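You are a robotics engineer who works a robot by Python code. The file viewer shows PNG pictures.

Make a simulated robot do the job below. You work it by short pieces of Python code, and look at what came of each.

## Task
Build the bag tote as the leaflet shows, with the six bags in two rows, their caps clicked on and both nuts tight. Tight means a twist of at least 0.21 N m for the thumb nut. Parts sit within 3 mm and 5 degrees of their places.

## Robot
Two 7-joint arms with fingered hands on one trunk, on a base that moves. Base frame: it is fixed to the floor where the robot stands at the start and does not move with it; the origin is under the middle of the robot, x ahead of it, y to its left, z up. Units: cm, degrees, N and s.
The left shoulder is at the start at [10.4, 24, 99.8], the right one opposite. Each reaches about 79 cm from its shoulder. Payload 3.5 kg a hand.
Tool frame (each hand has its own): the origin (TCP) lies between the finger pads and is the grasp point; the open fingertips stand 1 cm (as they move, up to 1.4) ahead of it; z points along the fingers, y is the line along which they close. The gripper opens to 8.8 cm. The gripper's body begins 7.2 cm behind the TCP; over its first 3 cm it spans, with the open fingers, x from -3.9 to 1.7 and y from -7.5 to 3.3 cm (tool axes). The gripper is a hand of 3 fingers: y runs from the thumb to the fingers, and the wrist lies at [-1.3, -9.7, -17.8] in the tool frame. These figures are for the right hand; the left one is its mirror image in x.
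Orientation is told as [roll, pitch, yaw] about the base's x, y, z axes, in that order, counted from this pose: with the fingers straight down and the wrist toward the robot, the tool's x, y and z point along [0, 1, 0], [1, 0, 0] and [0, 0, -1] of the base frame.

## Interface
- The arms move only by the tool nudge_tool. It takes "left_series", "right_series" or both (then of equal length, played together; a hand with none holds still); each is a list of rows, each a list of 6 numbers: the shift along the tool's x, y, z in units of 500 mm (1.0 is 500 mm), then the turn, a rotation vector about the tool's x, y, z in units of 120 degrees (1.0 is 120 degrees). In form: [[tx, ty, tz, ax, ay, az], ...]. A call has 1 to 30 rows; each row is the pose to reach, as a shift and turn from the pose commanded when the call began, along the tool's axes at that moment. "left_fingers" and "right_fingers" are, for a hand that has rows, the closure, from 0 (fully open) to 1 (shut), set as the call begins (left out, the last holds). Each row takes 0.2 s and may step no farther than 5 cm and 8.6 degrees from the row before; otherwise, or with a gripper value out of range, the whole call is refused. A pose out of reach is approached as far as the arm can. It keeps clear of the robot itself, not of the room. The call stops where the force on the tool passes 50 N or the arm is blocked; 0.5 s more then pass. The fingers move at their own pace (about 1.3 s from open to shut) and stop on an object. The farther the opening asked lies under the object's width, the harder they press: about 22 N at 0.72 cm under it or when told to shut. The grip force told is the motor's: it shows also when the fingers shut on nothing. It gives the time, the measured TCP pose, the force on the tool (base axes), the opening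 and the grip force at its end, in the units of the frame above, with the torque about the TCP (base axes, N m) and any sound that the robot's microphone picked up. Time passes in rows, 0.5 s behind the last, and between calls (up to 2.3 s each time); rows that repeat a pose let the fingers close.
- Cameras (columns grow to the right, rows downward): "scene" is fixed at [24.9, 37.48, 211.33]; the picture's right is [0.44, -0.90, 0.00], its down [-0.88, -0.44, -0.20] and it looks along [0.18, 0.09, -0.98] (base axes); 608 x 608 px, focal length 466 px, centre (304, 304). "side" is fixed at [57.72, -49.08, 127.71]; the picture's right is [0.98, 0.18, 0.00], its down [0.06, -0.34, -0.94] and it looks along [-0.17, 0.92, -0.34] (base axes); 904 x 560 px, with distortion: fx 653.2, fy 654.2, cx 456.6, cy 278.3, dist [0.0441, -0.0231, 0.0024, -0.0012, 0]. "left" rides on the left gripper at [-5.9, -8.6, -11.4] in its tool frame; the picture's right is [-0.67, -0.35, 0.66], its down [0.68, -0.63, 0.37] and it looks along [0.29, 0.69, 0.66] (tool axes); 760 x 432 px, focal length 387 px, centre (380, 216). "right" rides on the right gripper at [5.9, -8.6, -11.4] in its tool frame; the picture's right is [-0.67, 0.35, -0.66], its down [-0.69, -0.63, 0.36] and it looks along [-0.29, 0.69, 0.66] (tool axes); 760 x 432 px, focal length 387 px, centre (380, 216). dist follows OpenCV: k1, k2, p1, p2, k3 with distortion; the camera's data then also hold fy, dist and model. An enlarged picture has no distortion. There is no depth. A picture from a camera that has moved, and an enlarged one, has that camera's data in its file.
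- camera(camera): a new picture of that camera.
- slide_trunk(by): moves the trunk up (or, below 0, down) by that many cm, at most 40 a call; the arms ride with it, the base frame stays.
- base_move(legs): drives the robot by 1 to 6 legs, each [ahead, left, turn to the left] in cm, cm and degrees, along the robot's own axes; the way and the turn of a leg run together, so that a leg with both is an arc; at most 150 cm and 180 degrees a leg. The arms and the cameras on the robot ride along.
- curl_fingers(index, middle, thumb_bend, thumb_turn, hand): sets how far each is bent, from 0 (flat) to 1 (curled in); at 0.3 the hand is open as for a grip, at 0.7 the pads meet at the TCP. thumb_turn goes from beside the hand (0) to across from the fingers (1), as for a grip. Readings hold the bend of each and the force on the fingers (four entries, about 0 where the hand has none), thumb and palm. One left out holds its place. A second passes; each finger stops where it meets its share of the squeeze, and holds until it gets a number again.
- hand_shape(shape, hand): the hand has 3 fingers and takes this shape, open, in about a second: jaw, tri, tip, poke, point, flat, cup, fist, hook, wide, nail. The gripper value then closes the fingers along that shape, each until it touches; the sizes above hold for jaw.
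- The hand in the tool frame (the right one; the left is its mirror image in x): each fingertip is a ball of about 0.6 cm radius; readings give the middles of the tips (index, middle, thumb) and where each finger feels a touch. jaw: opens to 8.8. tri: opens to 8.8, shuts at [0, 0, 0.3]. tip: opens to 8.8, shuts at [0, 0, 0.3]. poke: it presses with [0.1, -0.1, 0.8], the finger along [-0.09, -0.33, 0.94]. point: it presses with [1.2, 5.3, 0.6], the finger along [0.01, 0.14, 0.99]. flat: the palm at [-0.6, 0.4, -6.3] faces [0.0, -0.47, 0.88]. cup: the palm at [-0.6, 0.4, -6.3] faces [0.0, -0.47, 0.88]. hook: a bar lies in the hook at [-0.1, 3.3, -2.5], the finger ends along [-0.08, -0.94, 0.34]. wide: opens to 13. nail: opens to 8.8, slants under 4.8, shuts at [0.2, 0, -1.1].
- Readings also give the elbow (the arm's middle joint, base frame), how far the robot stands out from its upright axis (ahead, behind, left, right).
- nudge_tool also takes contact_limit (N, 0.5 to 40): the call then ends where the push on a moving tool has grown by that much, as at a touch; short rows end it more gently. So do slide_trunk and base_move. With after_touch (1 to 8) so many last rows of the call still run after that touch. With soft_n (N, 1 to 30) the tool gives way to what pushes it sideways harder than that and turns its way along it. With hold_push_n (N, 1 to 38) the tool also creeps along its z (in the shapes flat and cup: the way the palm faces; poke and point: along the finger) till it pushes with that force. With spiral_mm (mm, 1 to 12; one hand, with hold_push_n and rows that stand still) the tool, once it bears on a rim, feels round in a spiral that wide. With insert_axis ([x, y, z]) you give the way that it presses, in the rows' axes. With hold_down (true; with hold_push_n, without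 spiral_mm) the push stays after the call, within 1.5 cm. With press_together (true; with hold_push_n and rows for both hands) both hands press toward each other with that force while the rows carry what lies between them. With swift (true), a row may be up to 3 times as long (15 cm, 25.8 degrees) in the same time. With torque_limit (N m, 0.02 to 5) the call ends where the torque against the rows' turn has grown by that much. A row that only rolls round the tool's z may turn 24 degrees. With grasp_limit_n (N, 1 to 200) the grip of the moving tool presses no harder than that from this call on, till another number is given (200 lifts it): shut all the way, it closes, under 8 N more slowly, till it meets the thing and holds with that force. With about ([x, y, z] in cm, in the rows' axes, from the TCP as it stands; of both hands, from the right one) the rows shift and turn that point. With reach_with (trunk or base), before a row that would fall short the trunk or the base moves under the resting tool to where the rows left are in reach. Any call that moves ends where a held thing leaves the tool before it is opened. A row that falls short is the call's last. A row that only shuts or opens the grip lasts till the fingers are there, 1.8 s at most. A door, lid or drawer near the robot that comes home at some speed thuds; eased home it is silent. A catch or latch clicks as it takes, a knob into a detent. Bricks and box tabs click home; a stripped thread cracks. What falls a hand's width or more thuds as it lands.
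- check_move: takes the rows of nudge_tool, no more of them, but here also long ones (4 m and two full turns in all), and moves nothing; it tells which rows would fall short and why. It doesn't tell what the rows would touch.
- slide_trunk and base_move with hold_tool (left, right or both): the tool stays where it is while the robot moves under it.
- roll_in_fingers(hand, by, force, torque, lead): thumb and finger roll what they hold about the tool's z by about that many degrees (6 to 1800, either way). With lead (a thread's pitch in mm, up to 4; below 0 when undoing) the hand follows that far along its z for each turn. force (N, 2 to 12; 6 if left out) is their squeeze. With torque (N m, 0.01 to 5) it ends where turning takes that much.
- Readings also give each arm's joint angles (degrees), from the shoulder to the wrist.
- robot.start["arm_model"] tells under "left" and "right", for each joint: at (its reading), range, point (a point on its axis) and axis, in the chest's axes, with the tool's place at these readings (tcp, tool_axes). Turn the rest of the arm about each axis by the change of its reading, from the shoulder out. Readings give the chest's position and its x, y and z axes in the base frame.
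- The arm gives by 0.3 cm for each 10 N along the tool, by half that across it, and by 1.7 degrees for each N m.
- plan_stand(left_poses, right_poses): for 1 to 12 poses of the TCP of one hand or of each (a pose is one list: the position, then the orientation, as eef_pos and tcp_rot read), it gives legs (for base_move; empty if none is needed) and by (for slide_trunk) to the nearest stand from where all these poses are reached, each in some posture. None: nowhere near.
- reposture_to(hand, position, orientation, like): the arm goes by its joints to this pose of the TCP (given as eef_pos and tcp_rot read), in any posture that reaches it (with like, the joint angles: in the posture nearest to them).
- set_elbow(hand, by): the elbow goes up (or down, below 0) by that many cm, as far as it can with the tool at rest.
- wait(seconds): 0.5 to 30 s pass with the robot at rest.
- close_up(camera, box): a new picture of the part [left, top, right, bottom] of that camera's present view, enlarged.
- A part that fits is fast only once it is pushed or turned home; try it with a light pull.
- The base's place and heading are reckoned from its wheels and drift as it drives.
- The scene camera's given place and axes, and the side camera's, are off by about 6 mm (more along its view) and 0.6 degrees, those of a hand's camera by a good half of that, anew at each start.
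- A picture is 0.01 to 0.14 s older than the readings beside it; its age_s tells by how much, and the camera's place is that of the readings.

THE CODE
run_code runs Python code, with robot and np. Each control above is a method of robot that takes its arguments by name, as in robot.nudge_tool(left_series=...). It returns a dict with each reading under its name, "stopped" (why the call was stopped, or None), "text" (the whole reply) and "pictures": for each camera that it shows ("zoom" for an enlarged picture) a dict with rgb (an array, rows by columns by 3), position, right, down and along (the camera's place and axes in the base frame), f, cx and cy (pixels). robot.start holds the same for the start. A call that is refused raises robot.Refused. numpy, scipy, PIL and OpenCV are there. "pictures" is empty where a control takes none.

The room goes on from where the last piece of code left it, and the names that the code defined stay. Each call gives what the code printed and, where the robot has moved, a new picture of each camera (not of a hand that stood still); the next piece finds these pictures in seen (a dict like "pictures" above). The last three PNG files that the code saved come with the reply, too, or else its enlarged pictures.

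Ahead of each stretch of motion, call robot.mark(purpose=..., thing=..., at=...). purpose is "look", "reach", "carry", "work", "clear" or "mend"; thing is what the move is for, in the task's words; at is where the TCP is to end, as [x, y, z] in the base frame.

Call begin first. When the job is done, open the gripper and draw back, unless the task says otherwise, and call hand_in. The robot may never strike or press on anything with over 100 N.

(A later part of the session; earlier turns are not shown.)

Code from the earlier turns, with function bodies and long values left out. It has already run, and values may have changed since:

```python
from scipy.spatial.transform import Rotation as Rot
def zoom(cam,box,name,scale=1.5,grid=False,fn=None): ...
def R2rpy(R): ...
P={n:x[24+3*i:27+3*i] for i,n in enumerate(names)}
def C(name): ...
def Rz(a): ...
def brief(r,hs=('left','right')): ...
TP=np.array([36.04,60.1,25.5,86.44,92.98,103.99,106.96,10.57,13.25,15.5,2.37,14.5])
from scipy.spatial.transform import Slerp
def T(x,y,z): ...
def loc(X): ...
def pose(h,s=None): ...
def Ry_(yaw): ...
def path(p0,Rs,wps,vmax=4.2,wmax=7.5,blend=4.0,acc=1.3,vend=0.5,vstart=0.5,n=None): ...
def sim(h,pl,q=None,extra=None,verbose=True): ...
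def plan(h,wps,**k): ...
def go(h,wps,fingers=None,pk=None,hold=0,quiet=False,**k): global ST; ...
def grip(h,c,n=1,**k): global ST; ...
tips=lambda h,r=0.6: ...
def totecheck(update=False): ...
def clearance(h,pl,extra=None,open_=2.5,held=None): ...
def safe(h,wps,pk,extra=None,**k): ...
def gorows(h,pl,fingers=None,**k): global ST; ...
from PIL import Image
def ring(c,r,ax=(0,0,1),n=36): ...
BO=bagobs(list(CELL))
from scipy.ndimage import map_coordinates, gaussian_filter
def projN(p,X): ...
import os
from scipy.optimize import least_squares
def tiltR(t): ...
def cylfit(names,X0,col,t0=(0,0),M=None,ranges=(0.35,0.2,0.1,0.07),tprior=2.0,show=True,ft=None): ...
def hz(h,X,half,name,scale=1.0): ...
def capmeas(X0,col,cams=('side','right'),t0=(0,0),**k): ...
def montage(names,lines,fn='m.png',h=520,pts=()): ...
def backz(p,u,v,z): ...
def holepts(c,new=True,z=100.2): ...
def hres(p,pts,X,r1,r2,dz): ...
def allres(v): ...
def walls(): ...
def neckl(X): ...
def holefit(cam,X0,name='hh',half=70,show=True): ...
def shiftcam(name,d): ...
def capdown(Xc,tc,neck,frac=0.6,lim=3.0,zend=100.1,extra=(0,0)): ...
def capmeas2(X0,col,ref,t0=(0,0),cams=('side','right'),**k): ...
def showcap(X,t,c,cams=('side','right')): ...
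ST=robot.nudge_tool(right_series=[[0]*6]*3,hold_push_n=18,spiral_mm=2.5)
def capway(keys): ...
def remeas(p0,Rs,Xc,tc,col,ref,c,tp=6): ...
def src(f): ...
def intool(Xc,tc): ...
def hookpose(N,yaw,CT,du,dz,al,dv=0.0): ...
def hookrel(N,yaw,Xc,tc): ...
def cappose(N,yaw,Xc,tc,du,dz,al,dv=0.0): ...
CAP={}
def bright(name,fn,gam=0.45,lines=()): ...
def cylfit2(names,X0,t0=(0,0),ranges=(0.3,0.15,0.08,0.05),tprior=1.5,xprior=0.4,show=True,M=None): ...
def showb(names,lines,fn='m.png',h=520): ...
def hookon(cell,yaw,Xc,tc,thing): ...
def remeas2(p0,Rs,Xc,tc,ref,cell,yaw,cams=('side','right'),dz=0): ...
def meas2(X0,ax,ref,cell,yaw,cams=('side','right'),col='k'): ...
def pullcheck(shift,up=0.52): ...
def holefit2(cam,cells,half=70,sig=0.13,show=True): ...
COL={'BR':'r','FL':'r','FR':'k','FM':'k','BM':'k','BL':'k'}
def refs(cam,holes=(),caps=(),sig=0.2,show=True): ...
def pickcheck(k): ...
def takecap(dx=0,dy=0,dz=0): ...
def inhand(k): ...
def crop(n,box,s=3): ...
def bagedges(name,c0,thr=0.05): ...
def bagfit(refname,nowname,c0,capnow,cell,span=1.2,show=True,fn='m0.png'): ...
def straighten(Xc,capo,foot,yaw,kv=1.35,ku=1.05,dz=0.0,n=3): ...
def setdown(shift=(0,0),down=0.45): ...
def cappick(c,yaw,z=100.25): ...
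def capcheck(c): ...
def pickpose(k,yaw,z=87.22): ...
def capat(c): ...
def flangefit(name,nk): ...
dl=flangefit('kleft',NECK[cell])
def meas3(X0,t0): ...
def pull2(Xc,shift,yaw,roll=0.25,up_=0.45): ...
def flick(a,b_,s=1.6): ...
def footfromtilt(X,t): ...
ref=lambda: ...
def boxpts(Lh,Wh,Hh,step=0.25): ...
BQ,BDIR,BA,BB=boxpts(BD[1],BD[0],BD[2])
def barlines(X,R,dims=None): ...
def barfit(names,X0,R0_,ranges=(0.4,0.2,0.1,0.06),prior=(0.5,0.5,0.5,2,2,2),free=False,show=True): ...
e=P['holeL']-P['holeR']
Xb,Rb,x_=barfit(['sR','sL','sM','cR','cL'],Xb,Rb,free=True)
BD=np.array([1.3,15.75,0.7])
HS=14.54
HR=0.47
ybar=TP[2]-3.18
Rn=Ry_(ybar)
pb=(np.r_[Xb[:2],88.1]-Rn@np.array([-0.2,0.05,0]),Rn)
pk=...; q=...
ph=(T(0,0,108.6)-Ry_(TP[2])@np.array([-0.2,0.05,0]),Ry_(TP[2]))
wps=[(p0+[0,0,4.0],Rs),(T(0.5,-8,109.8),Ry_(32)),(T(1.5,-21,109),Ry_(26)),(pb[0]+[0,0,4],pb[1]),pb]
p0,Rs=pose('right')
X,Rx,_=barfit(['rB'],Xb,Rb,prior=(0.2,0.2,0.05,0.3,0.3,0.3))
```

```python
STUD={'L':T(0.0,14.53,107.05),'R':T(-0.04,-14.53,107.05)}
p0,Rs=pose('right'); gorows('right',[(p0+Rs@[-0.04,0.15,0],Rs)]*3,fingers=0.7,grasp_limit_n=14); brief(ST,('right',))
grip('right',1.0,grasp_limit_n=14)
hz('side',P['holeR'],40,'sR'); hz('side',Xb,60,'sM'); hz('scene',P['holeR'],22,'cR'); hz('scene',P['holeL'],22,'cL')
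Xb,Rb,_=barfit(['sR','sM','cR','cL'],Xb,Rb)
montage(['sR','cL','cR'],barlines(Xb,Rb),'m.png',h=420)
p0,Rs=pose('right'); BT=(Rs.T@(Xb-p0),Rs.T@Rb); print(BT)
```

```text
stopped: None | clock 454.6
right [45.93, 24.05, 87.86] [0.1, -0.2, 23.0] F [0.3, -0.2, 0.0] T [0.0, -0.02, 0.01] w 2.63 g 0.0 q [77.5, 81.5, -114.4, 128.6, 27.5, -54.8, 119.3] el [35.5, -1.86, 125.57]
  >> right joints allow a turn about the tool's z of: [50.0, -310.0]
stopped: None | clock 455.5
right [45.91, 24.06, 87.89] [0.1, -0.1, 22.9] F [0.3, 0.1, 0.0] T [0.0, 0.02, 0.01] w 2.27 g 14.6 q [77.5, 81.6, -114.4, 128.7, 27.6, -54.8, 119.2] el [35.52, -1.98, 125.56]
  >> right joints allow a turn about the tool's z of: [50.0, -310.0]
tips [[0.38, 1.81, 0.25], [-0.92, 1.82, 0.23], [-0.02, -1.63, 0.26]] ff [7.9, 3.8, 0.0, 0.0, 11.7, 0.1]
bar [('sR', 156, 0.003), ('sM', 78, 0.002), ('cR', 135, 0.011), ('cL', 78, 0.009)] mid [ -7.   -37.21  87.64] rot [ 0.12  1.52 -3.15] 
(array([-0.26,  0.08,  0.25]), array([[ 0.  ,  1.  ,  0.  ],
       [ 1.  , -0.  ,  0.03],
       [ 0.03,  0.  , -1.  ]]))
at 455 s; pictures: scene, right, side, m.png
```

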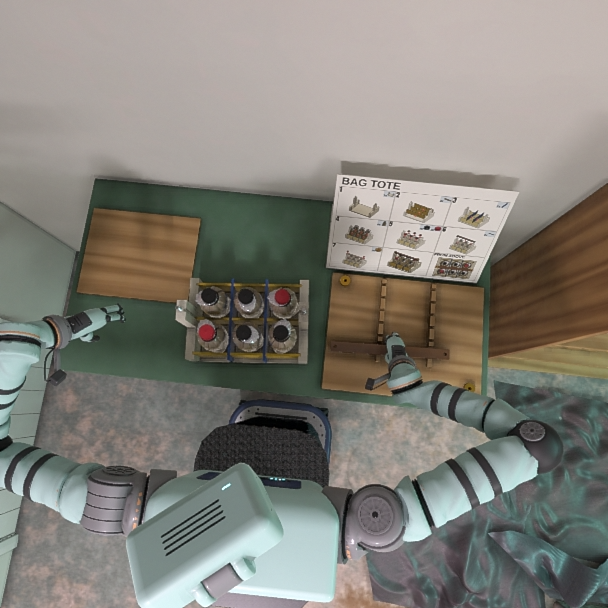

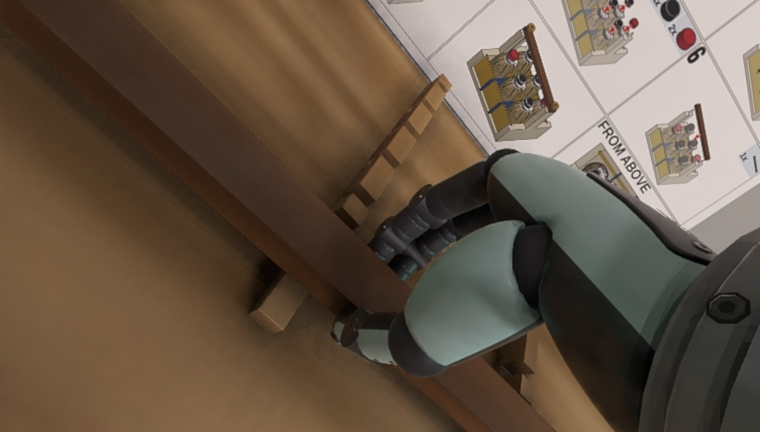

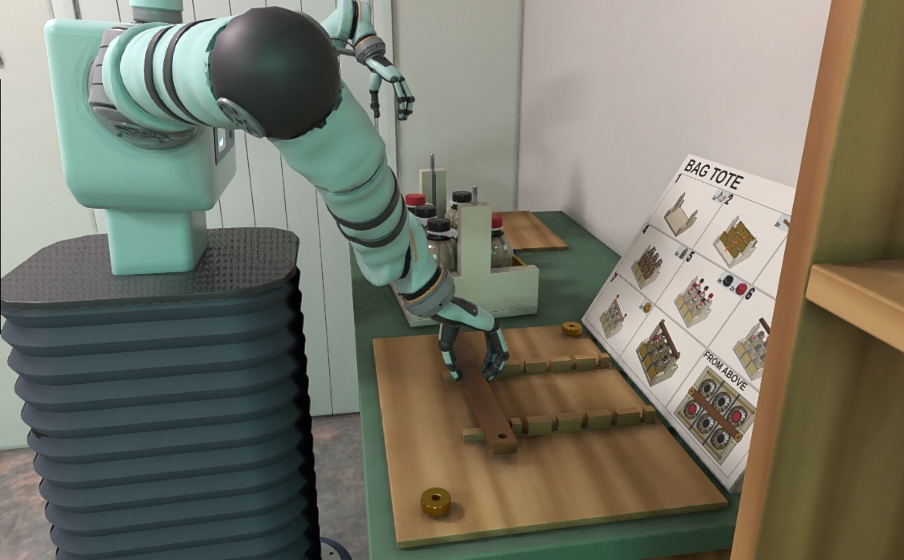

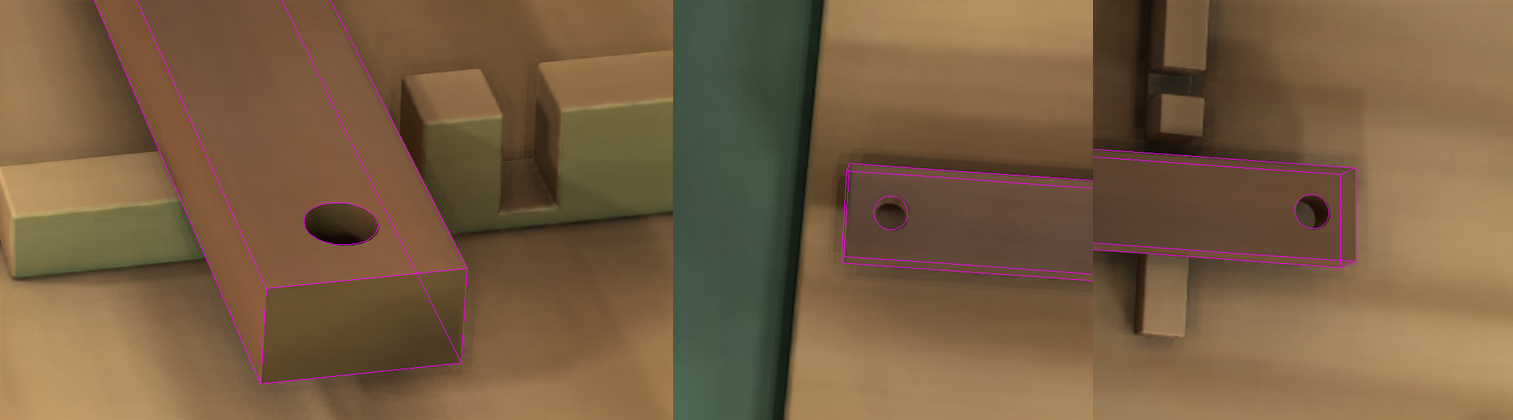

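```python
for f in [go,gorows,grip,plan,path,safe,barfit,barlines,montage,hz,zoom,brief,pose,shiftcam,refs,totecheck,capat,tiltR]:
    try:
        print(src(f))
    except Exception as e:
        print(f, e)
print(pose('right'))
print(BT, Xb, Rb)
```

```text
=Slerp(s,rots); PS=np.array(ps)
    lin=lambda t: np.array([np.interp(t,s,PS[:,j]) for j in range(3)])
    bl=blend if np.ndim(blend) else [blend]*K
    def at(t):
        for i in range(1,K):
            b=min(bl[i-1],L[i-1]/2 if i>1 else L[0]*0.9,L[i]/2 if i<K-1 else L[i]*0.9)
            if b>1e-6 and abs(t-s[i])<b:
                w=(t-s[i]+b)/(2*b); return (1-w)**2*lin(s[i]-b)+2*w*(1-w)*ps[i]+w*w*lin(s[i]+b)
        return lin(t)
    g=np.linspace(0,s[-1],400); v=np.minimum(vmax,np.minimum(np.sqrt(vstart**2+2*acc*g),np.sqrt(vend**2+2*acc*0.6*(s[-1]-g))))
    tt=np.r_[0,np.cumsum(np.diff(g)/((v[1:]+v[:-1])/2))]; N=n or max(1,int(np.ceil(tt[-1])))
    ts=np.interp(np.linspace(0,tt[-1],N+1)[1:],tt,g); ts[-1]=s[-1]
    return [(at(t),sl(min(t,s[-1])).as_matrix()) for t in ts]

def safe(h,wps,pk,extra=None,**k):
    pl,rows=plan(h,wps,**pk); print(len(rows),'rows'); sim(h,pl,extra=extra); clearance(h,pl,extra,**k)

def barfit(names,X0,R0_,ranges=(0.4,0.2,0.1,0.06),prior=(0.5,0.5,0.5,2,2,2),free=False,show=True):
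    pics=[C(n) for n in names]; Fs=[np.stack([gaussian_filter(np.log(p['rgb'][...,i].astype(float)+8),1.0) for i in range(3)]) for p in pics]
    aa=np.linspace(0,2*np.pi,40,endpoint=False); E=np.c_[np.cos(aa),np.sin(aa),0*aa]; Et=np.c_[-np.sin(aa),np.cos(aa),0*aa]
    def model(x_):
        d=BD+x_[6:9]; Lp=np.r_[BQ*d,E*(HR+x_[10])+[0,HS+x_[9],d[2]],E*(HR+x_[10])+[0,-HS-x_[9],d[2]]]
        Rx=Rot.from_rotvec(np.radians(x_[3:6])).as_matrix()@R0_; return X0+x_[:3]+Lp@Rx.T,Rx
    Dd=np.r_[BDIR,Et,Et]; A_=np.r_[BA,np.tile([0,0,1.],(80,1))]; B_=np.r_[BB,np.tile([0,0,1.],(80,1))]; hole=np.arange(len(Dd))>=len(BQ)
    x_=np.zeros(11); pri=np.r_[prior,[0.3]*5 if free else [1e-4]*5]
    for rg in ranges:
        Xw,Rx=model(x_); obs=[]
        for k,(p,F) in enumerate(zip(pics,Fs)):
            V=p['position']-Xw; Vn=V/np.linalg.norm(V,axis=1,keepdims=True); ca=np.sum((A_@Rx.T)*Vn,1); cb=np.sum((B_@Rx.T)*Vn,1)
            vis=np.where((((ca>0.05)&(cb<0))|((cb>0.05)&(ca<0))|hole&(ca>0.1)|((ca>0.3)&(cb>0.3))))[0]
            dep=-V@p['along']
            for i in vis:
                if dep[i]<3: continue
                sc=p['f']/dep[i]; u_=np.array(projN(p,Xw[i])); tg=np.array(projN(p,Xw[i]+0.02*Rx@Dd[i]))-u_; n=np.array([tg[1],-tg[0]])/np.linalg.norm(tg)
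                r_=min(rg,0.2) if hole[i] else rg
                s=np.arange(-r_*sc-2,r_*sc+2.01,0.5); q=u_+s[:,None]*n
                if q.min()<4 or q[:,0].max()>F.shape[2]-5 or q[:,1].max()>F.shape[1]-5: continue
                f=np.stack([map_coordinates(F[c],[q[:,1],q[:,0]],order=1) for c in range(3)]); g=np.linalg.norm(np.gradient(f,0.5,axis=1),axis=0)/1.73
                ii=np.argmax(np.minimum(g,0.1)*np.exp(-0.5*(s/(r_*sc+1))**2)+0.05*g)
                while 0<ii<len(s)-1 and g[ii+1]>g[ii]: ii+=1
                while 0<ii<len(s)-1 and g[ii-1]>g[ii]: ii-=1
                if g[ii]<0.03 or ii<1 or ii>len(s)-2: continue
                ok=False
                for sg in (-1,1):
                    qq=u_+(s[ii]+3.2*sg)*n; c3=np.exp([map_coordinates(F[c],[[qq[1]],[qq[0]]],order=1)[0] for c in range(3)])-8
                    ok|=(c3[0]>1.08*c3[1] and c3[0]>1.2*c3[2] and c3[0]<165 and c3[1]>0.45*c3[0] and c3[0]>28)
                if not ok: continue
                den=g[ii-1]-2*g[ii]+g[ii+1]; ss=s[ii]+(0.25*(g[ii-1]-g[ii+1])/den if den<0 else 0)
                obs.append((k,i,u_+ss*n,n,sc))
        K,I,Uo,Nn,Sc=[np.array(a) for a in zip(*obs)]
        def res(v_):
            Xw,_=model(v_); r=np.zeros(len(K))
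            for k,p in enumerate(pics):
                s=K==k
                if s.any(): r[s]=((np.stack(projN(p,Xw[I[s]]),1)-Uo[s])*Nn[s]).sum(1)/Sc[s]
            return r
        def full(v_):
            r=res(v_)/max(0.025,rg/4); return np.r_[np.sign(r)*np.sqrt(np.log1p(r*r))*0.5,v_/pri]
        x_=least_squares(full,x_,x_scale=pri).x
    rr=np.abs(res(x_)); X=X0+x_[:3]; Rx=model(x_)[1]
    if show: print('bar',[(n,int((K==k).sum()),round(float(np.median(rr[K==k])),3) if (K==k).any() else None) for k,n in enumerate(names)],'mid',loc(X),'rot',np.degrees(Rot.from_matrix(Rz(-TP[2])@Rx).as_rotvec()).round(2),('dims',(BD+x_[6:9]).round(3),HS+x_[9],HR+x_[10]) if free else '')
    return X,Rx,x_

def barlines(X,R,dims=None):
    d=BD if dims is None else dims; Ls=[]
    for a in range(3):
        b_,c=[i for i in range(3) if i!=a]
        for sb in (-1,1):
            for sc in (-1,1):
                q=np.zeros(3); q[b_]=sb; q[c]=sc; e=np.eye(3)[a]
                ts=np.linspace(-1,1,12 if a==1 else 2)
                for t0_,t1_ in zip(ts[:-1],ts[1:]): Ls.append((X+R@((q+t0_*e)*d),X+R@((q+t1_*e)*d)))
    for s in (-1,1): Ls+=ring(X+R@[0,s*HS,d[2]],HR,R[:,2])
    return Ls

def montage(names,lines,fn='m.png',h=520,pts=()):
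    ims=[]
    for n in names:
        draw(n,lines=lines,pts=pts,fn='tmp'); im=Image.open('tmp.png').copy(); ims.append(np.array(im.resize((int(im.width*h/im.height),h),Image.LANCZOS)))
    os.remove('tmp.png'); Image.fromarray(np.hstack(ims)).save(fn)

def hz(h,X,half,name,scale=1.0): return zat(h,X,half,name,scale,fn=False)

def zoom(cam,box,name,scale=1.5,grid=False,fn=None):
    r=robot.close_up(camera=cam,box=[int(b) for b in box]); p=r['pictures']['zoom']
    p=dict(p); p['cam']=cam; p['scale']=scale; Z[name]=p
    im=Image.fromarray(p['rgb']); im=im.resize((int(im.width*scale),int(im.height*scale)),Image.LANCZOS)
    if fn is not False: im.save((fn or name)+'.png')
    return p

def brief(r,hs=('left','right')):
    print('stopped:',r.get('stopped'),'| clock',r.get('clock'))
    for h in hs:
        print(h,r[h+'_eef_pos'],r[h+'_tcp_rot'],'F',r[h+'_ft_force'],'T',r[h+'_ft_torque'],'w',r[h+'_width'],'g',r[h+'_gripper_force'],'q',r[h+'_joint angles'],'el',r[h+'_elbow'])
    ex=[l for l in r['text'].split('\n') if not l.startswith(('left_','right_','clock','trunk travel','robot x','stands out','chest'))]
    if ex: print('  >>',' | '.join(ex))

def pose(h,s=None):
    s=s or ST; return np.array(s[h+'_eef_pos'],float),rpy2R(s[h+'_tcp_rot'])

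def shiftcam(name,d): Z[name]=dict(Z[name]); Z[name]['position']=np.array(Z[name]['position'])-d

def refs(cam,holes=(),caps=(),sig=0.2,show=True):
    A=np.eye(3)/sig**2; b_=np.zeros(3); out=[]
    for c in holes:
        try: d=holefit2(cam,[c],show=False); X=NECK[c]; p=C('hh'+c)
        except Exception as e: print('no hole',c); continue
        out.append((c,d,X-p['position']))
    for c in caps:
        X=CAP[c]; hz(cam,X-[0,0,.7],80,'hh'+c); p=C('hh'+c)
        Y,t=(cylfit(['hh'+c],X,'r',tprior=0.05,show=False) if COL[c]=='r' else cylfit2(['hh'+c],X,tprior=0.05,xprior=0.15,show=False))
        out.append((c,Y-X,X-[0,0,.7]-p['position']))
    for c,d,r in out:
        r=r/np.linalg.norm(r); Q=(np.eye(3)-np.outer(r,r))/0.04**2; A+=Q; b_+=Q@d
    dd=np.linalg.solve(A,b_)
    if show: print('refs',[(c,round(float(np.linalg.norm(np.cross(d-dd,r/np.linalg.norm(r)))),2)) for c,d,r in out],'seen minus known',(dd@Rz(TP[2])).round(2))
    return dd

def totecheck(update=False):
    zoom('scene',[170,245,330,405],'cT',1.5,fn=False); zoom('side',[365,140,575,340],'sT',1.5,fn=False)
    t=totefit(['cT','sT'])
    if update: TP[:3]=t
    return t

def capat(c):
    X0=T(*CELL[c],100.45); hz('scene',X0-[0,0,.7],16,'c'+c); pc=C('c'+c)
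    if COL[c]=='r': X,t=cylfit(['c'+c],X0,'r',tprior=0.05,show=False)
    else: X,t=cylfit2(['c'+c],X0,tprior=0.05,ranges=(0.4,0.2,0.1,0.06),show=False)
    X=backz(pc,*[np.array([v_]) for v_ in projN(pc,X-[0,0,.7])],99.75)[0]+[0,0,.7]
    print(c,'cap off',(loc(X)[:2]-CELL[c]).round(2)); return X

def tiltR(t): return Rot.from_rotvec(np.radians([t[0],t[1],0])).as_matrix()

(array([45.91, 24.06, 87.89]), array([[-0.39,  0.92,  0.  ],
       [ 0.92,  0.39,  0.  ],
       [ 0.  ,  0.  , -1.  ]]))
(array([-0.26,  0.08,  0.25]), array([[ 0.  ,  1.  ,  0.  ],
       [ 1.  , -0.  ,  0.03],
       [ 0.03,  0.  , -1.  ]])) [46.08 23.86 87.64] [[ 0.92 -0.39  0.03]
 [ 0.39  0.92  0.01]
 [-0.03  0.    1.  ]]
at 455 s; pictures: none, as the robot has not moved
```

```python
p0,Rs=pose('right')
Rh=Ry_(TP[2])
mid=(STUD['L']+STUD['R'])/2+[0,0,0.7+0.9]
ph=mid-Rh@BT[0]
print(loc(ph))
wps=[(p0+[0,0,3],Rs),(T(-1,-36,104),Ry_(24)),(T(1.5,-33,110.6),Ry_(25)),(ph+[0,0,1.7],Rh),(ph,Rh)]
pk=dict(blend=[2,4,3,1.5],vmax=3.8,vend=0.3,vstart=0.4,acc=0.9)
held={'bar':([BT[0][0]-15,BT[0][1],BT[0][2]],[BT[0][0]+15,BT[0][1],BT[0][2]],1.0)}
safe('right',wps,pk,extra=BO,held=held)
pl,rows=plan('right',wps,**pk)
for p,R in pl: print(loc(p), end=' ')
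```

```text
[ -0.1    0.26 108.9 ]
21 rows
sim q [113.  26. -88. 102.  97. -92. 128.] margin 12 err 0.0 elbow uv [ 46.  14. 134.] {}
hand clearance {('th', 'postR'): 2.6, ('fi', 'postR'): 2.6, ('bar', 'postL'): 0.7, ('bar', 'postR'): 0.7}
[ -7.07 -36.95  88.71] [ -6.96 -36.93  90.36] [ -6.22 -36.82  92.73] [ -4.8  -36.6   95.79] [ -3.24 -36.35  99.15] [ -1.72 -36.01 102.5 ] [ -0.35 -35.13 105.77] [  0.84 -33.68 108.88] [  1.37 -31.11 110.5 ] [  1.23 -27.48 110.6 ] [  1.06 -23.77 110.6 ] [  0.88 -20.07 110.6 ] [  0.7  -16.36 110.6 ] [  0.52 -12.66 110.6 ] [  0.35  -9.06 110.6 ] [  0.2   -5.94 110.6 ] [  0.07  -3.33 110.6 ] [ -0.03  -1.24 110.6 ] [ -0.09  -0.08 110.18] [ -0.1    0.23 109.43] [ -0.1    0.26 108.9 ]
at 455 s; pictures: none, as the robot has not moved
```

```python
robot.mark(purpose='carry',thing='brown bar',at=[float(v) for v in (ph-[0,0,3.6]).round(1)])
go('right',wps,pk=pk)
print(loc(pose('right')[0]))
def barlook(sfx=''):
    hz('side',STUD['L'],42,'bsL'); hz('side',STUD['R'],42,'bsR'); hz('scene',STUD['L'],22,'bcL'); hz('scene',STUD['R'],22,'bcR'); hz('left',STUD['L'],90,'blL')
p0,Rs=pose('right'); Xp=p0+Rs@BT[0]; Rp=Rs@BT[1]
barlook()
montage(['bsL','bsR','blL'],[],fn='m.png',h=480)
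montage(['bcL','bcR'],barlines(Xp,Rp),fn='m2.png',h=480)
```

```text
stopped: None | clock 460.5
right [35.91, 60.46, 109.01] [-0.1, -0.4, 26.0] F [-0.1, -0.6, -2.0] T [0.01, 0.03, 0.05] w 2.28 g 14.1 q [126.5, 25.4, -102.5, 103.7, 98.9, -74.6, 127.0] el [34.33, 30.08, 140.1]
  >> right joints allow a turn about the tool's z of: [30.0, -150.0]
[ -0.03   0.13 109.01]
at 461 s; pictures: scene, right, side, m2.png
```

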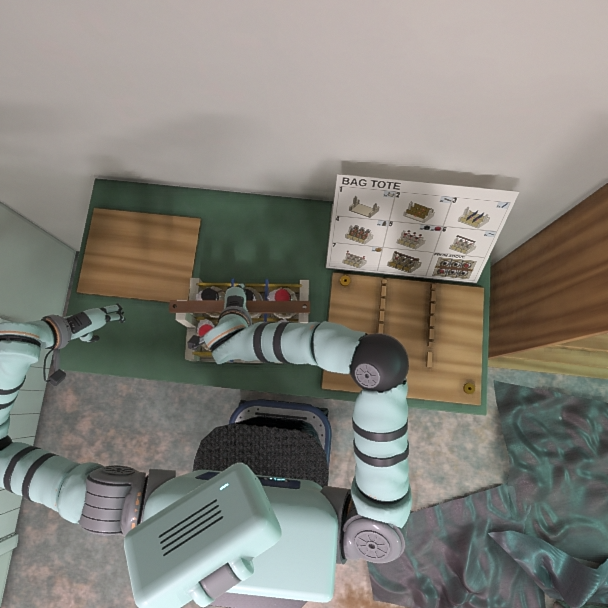

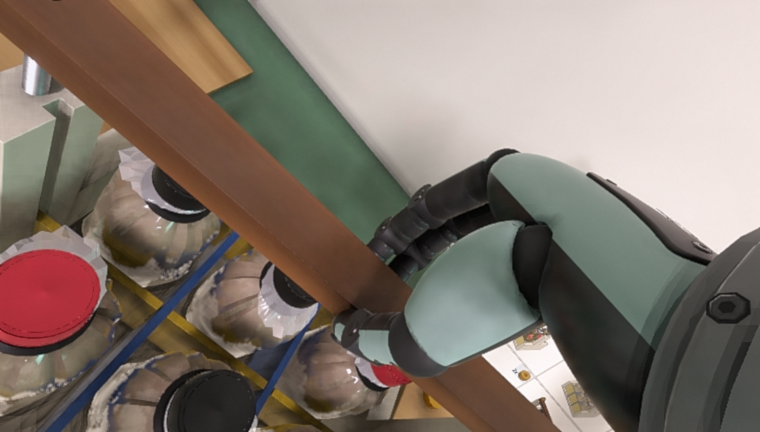

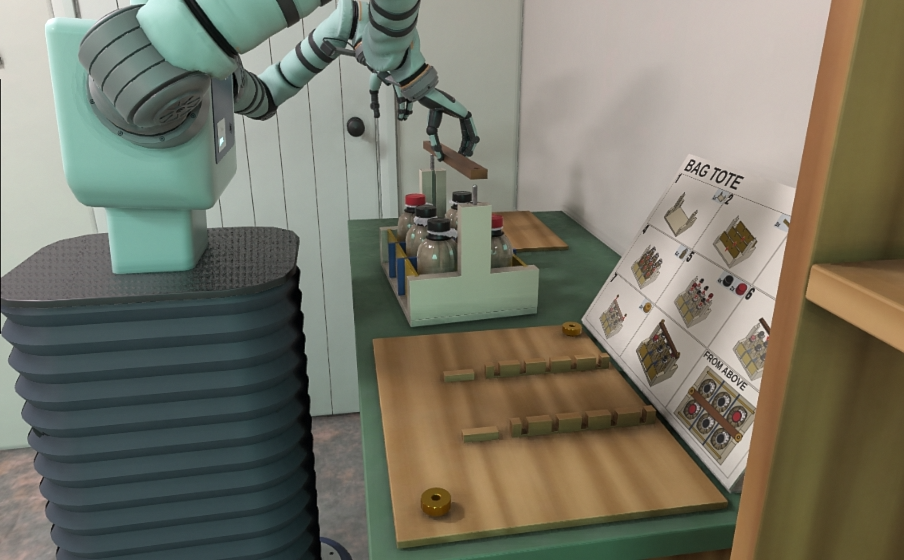

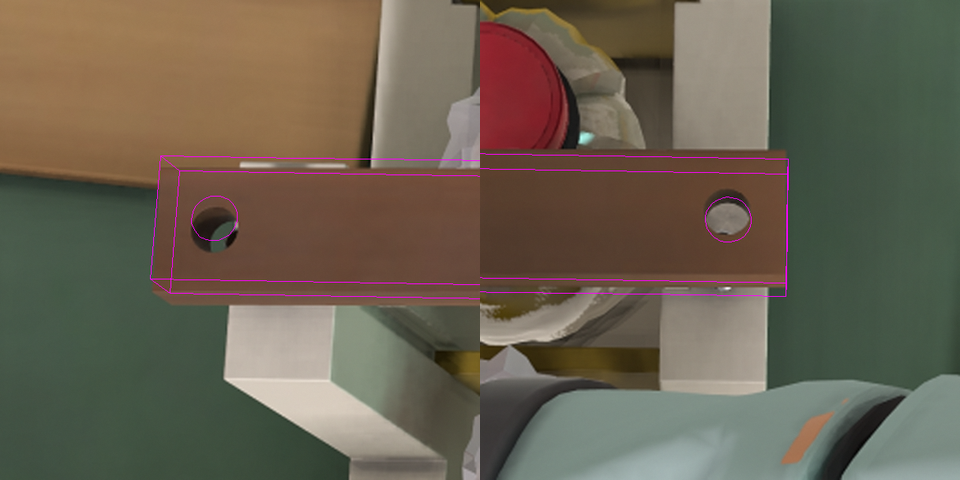

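```python
def barlook():
    p0,Rs=pose('right'); Xp=p0+Rs@BT[0]; Rp=Rs@BT[1]
    eL=Xp+Rp@[0,HS,0]; eR=Xp+Rp@[0,-HS,0]
    hz('side',eL,42,'bsL'); hz('side',eR,42,'bsR'); hz('scene',eL,26,'bcL'); hz('scene',eR,26,'bcR'); hz('left',eL-[0,0,1],90,'blL'); shiftcam('blL',dl)
    return Xp,Rp
Xp,Rp=barlook()
Xb,Rb,x_=barfit(['bsL','bsR','bcL','bcR'],Xp,Rp)
Xb2,Rb2,x_=barfit(['bsL','bsR','bcL','bcR','blL'],Xb,Rb)
def holes(X,R):
    for k,s in (('L',1),('R',-1)):
        hb=X+R@[0,s*HS,-BD[2]]; print(k,'hole bottom minus stud tip',((hb-STUD[k])@Rz(TP[2])).round(2))
holes(Xb,Rb); holes(Xb2,Rb2)
studl=sum([ring(STUD[k]-[0,0,dz],0.4,np.array([0,0,1.])) for k in 'LR' for dz in (0.15,2.99)],[])
montage(['bsL','bsR','blL'],barlines(Xb2,Rb2)+studl,fn='m.png',h=480)
montage(['bcL','bcR'],barlines(Xb2,Rb2),fn='m2.png',h=480)
```

```text
bar [('bsL', 210, 0.003), ('bsR', 243, 0.003), ('bcL', 140, 0.011), ('bcR', 135, 0.01)] mid [  0.02  -0.1  108.83] rot [-0.52  0.87  0.65] 
bar [('bsL', 209, 0.005), ('bsR', 243, 0.003), ('bcL', 137, 0.009), ('bcR', 137, 0.025), ('blL', 184, 0.027)] mid [  0.    -0.14 108.83] rot [-0.5   0.86  0.68] 
L hole bottom minus stud tip [-0.16 -0.1   0.94]
R hole bottom minus stud tip [ 0.21 -0.12  1.21]
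L hole bottom minus stud tip [-0.18 -0.14  0.96]
R hole bottom minus stud tip [ 0.21 -0.15  1.21]
at 461 s; pictures: m2.png
```

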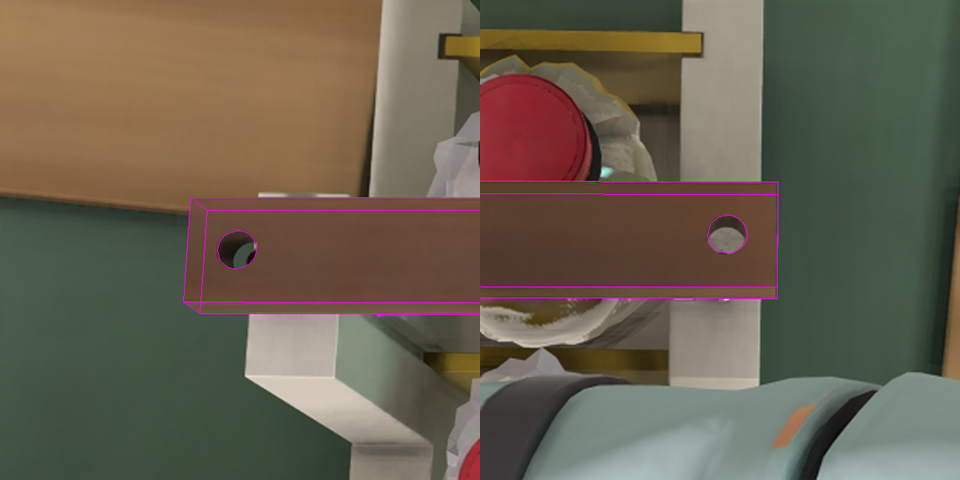

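View m.png

```text
The path m.png is not an absolute path, it should start with `/`. Maybe you meant /m.png?
```

```python
montage(['bsL','bsR','blL'],barlines(Xb2,Rb2)+studl,fn='m.png',h=480)
```

```text
at 461 s; pictures: none, as the robot has not moved
```

```python
print(os.getcwd(), [f for f in os.listdir('.') if f.startswith('m')])
Image.open('m.png').save('bar1.png'); print(Image.open('m.png').size)
```

```text
/workdir/runs/start0 ['m2.png', 'm0.png', 'm1.png', 'm.png']
(2382, 480)
at 461 s; pictures: none, as the robot has not moved
```

```python
montage(['bsL','bsR'],barlines(Xb2,Rb2)+studl,fn='m0.png',h=440)
montage(['blL'],barlines(Xb2,Rb2)+studl,fn='m1.png',h=440)
```

```text
at 461 s; pictures: m0.png, m1.png
```

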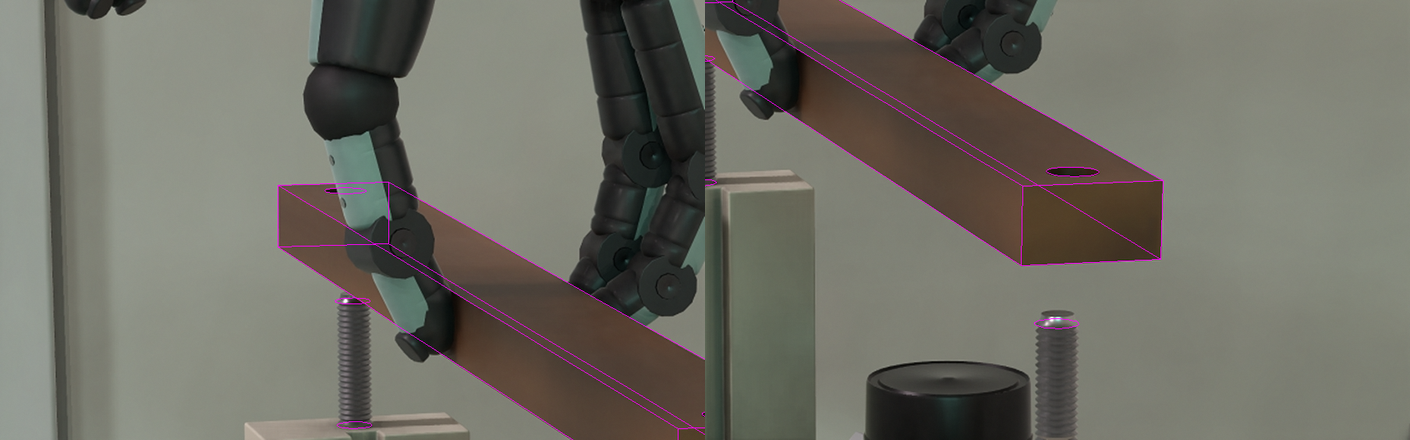

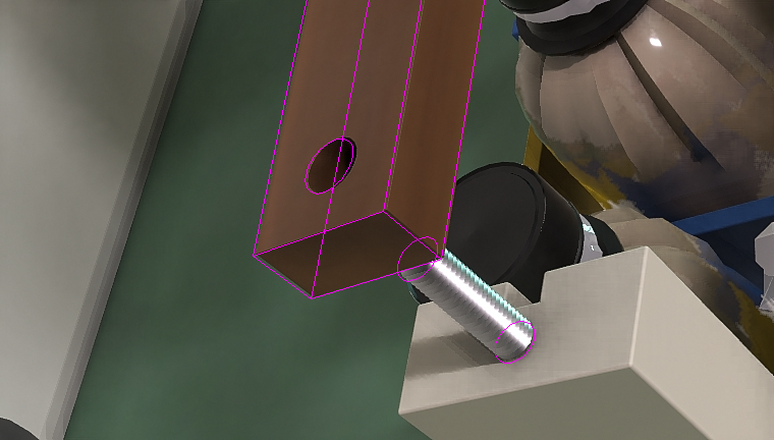

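```python
def bartarget(X,R,dzL,dzR,off=(0,0)):
    p0,Rs=pose('right')
    a=STUD['L']+[0,0,dzL]; b_=STUD['R']+[0,0,dzR]; ey=(a-b_)/np.linalg.norm(a-b_)
    ex=np.cross(ey,[0,0,1.]); ex/=np.linalg.norm(ex); ez=np.cross(ex,ey); Rn=np.c_[ex,ey,ez]
    Xn=(a+b_)/2+ez*BD[2]+Rz(TP[2])@np.r_[off,0]
    dR=Rn@R.T; return Xn+dR@(p0-X), dR@Rs
Xb,Rb=(Xb+Xb2)/2,Rb2
p0,Rs=pose('right'); BT=(Rs.T@(Xb-p0),Rs.T@Rb)
pt,Rt=bartarget(Xb,Rb,0.3,0.45)
print(loc(pt),R2rpy(Rt))
go('right',[(pt,Rt)],pk=dict(n=3,vmax=0.4))
print(loc(pose('right')[0]))
Xp,Rp=barlook()
Xb,Rb,x_=barfit(['bsL','bsR','bcL','bcR'],Xp,Rp); Xb2,Rb2,x_=barfit(['bsL','bsR','bcL','bcR','blL'],Xb,Rb)
holes(Xb,Rb); holes(Xb2,Rb2)
montage(['bsR','blL'],barlines(Xb2,Rb2)+studl,fn='m0.png',h=400)
```

```text
[ -0.06   0.26 108.31] [ 0.11 -1.26 25.24]
stopped: None | clock 461.7
right [35.84, 60.61, 108.33] [0.3, -1.1, 24.9] F [-0.1, -0.4, 0.2] T [-0.01, 0.02, 0.0] w 2.28 g 14.4 q [126.4, 24.3, -103.4, 104.2, 97.2, -74.7, 130.3] el [34.05, 30.88, 140.01]
  >> right joints allow a turn about the tool's z of: [30.0, -160.0]
[ -0.03   0.3  108.33]
bar [('bsL', 184, 0.003), ('bsR', 243, 0.003), ('bcL', 137, 0.009), ('bcR', 136, 0.009)] mid [ -0.04   0.04 108.  ] rot [-0.01 -0.01 -0.38] 
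bar [('bsL', 183, 0.003), ('bsR', 244, 0.003), ('bcL', 138, 0.009), ('bcR', 136, 0.028), ('blL', 184, 0.035)] mid [ -0.05   0.   108.01] rot [ 0.02 -0.02 -0.35] 
L hole bottom minus stud tip [0.06 0.05 0.25]
R hole bottom minus stud tip [-0.09  0.03  0.25]
L hole bottom minus stud tip [0.04 0.01 0.27]
R hole bottom minus stud tip [-0.1  -0.01  0.26]
at 462 s; pictures: scene, right, side, m0.png
```

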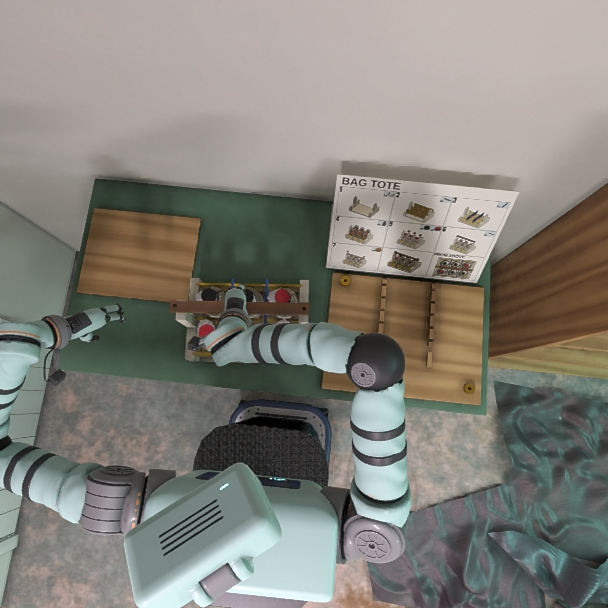

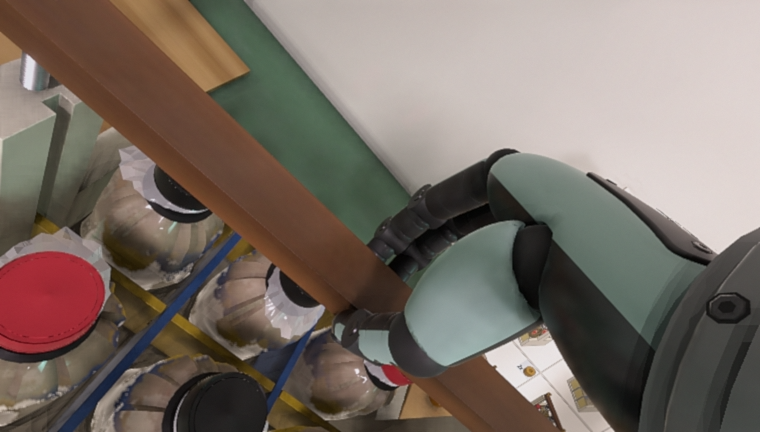

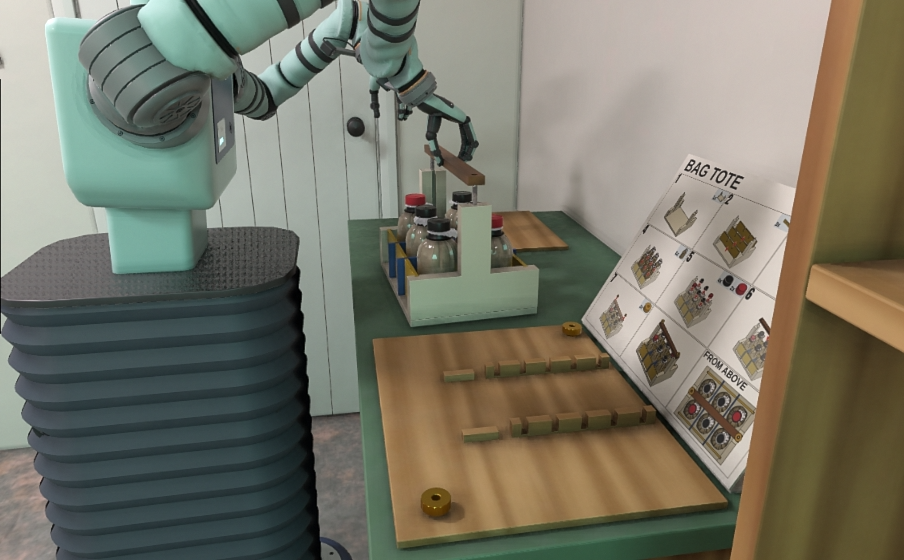

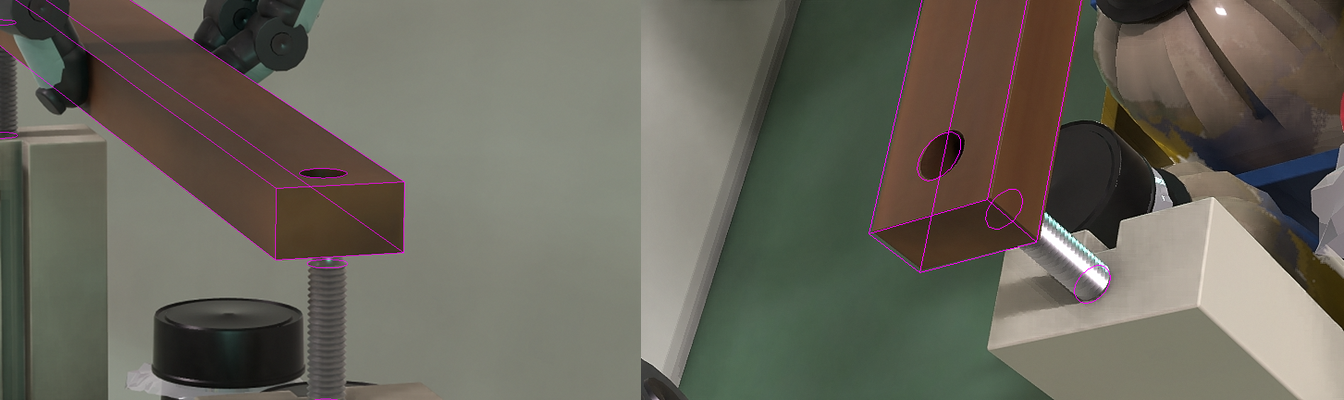

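```python
p0,Rs=pose('right'); Xb=(Xb+Xb2)/2; BT=(Rs.T@(Xb-p0),Rs.T@Rb)
pt=p0+[0,0,-0.8]+Rz(TP[2])@[0.015,-0.01,0]; Rt=Rz(0.18)@Rs
gorows('right',[(p0+(pt-p0)*t,Rt) for t in (0.25,0.5,0.75,1)],contact_limit=3); brief(ST,('right',))
print(loc(pose('right')[0]))
Xp,Rp=barlook()
Xb,Rb,x_=barfit(['bsL','bsR','bcL','bcR'],Xp,Rp); Xb2,Rb2,x_=barfit(['bsL','bsR','bcL','bcR','blL'],Xb,Rb)
holes(Xb,Rb); holes(Xb2,Rb2)
montage(['bsR','blL'],barlines(Xb2,Rb2)+studl,fn='m0.png',h=400)
```

```text
stopped: None | clock 462.8
right [35.77, 60.54, 107.58] [0.1, -1.0, 25.1] F [0.1, -0.6, -1.4] T [-0.01, -0.02, -0.01] w 2.26 g 14.2 q [125.8, 23.8, -103.7, 104.2, 96.4, -74.5, 130.8] el [34.13, 31.01, 139.6]
  >> right joints allow a turn about the tool's z of: [30.0, -160.0]
[ -0.12   0.27 107.58]
bar [('bsL', 216, 0.003), ('bsR', 247, 0.004), ('bcL', 140, 0.005), ('bcR', 92, 0.01)] mid [ -0.14   0.02 107.34] rot [-1.79  0.07 -0.41] 
bar [('bsL', 216, 0.005), ('bsR', 246, 0.005), ('bcL', 139, 0.02), ('bcR', 87, 0.012), ('blL', 188, 0.021)] mid [ -0.15  -0.01 107.35] rot [-1.77  0.01 -0.37] 
L hole bottom minus stud tip [-0.03  0.   -0.86]
R hole bottom minus stud tip [-0.2  -0.    0.04]
L hole bottom minus stud tip [-0.06 -0.03 -0.85]
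R hole bottom minus stud tip [-0.2  -0.03  0.05]
at 463 s; pictures: scene, right, side, m0.png
```

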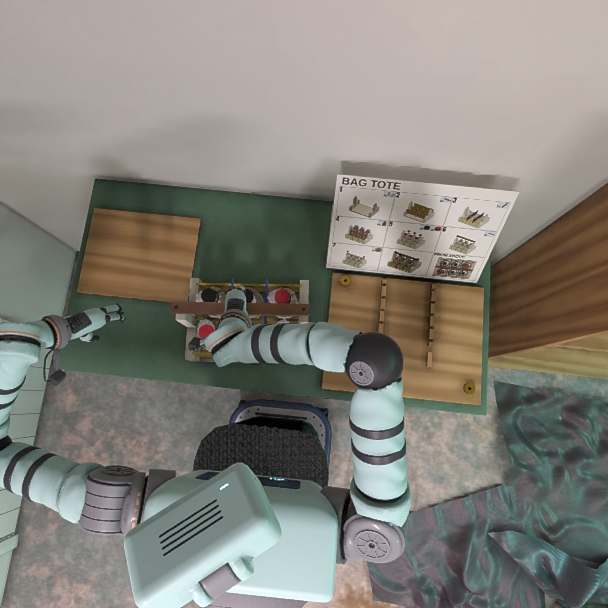

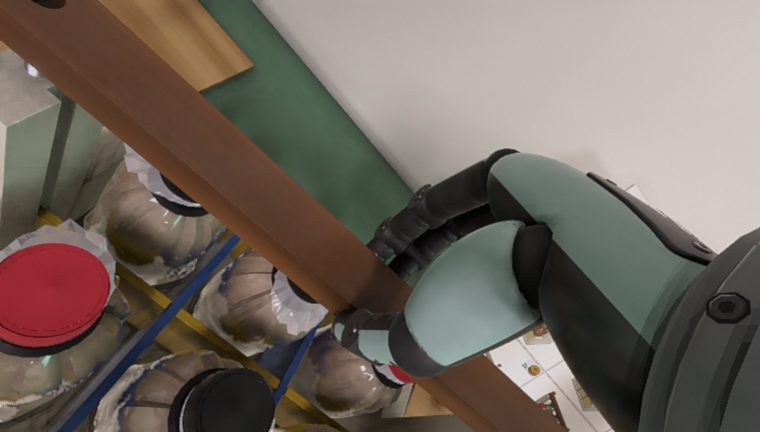

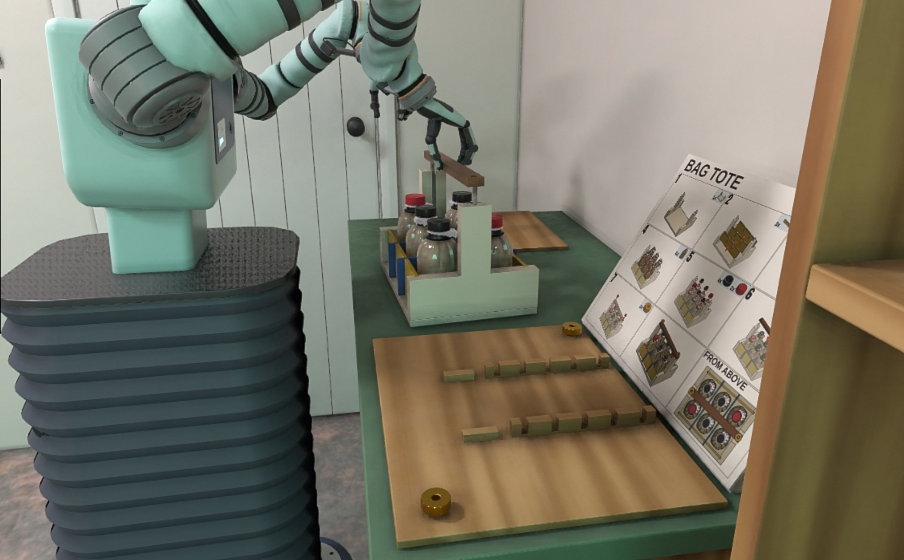

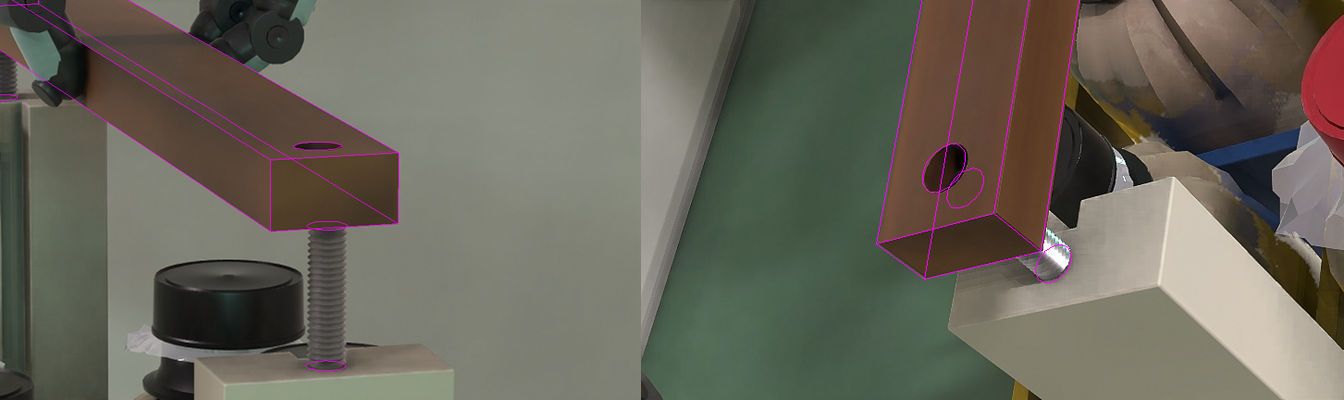

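```python
p0,Rs=pose('right'); Xb=(Xb+Xb2)/2; BT=(Rs.T@(Xb-p0),Rs.T@Rb)
pa,Ra=bartarget(Xb,Rb,-0.85,0.05,off=(0.0,0))
pb,Rb_=bartarget(Xb,Rb,-0.8,-0.55,off=(0.0,0))
print(loc(pa),R2rpy(Ra),loc(pb),R2rpy(Rb_))
sl=Slerp([0,1],Rot.from_matrix([Ra,Rb_]))
gorows('right',[(pa,Ra),(pa,Ra)]+[(pa+(pb-pa)*t,sl(t).as_matrix()) for t in (0.33,0.66,1)],contact_limit=4); brief(ST,('right',))
print(loc(pose('right')[0]))
Xp,Rp=barlook()
Xb,Rb,x_=barfit(['bsL','bsR','bcL','bcR'],Xp,Rp); Xb2,Rb2,x_=barfit(['bsL','bsR','bcL','bcR','blL'],Xb,Rb)
holes(Xb,Rb); holes(Xb2,Rb2)
montage(['bsR','blL'],barlines(Xb2,Rb2)+studl,fn='m0.png',h=400)
```

```text
[ -0.     0.28 107.59] [ 0.11 -1.06 25.43] [ -0.     0.26 107.32] [ 1.39 -1.05 25.41]
stopped: None | clock 464.3
right [35.83, 60.51, 107.35] [1.5, -1.2, 25.7] F [1.1, -1.5, -1.6] T [-0.01, 0.01, 0.0] w 2.16 g 13.8 q [124.8, 24.5, -103.6, 104.8, 94.2, -73.2, 130.9] el [34.6, 30.6, 139.11]
  >> right joints allow a turn about the tool's z of: [30.0, -160.0]
[ -0.08   0.22 107.35]
bar [('bsL', 178, 0.004), ('bsR', 237, 0.005), ('bcL', 142, 0.01), ('bcR', 135, 0.011)] mid [  0.     0.09 107.03] rot [ 1.68 -1.02 -0.46] 
bar [('bsL', 177, 0.006), ('bsR', 234, 0.004), ('bcL', 140, 0.013), ('bcR', 135, 0.038), ('blL', 186, 0.033)] mid [ -0.02   0.05 107.04] rot [ 1.72 -1.05 -0.43] 
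L hole bottom minus stud tip [ 0.13  0.12 -0.3 ]
R hole bottom minus stud tip [-0.06  0.11 -1.15]
L hole bottom minus stud tip [ 0.1   0.07 -0.27]
R hole bottom minus stud tip [-0.07  0.07 -1.14]
at 464 s; pictures: scene, side, m0.png
```

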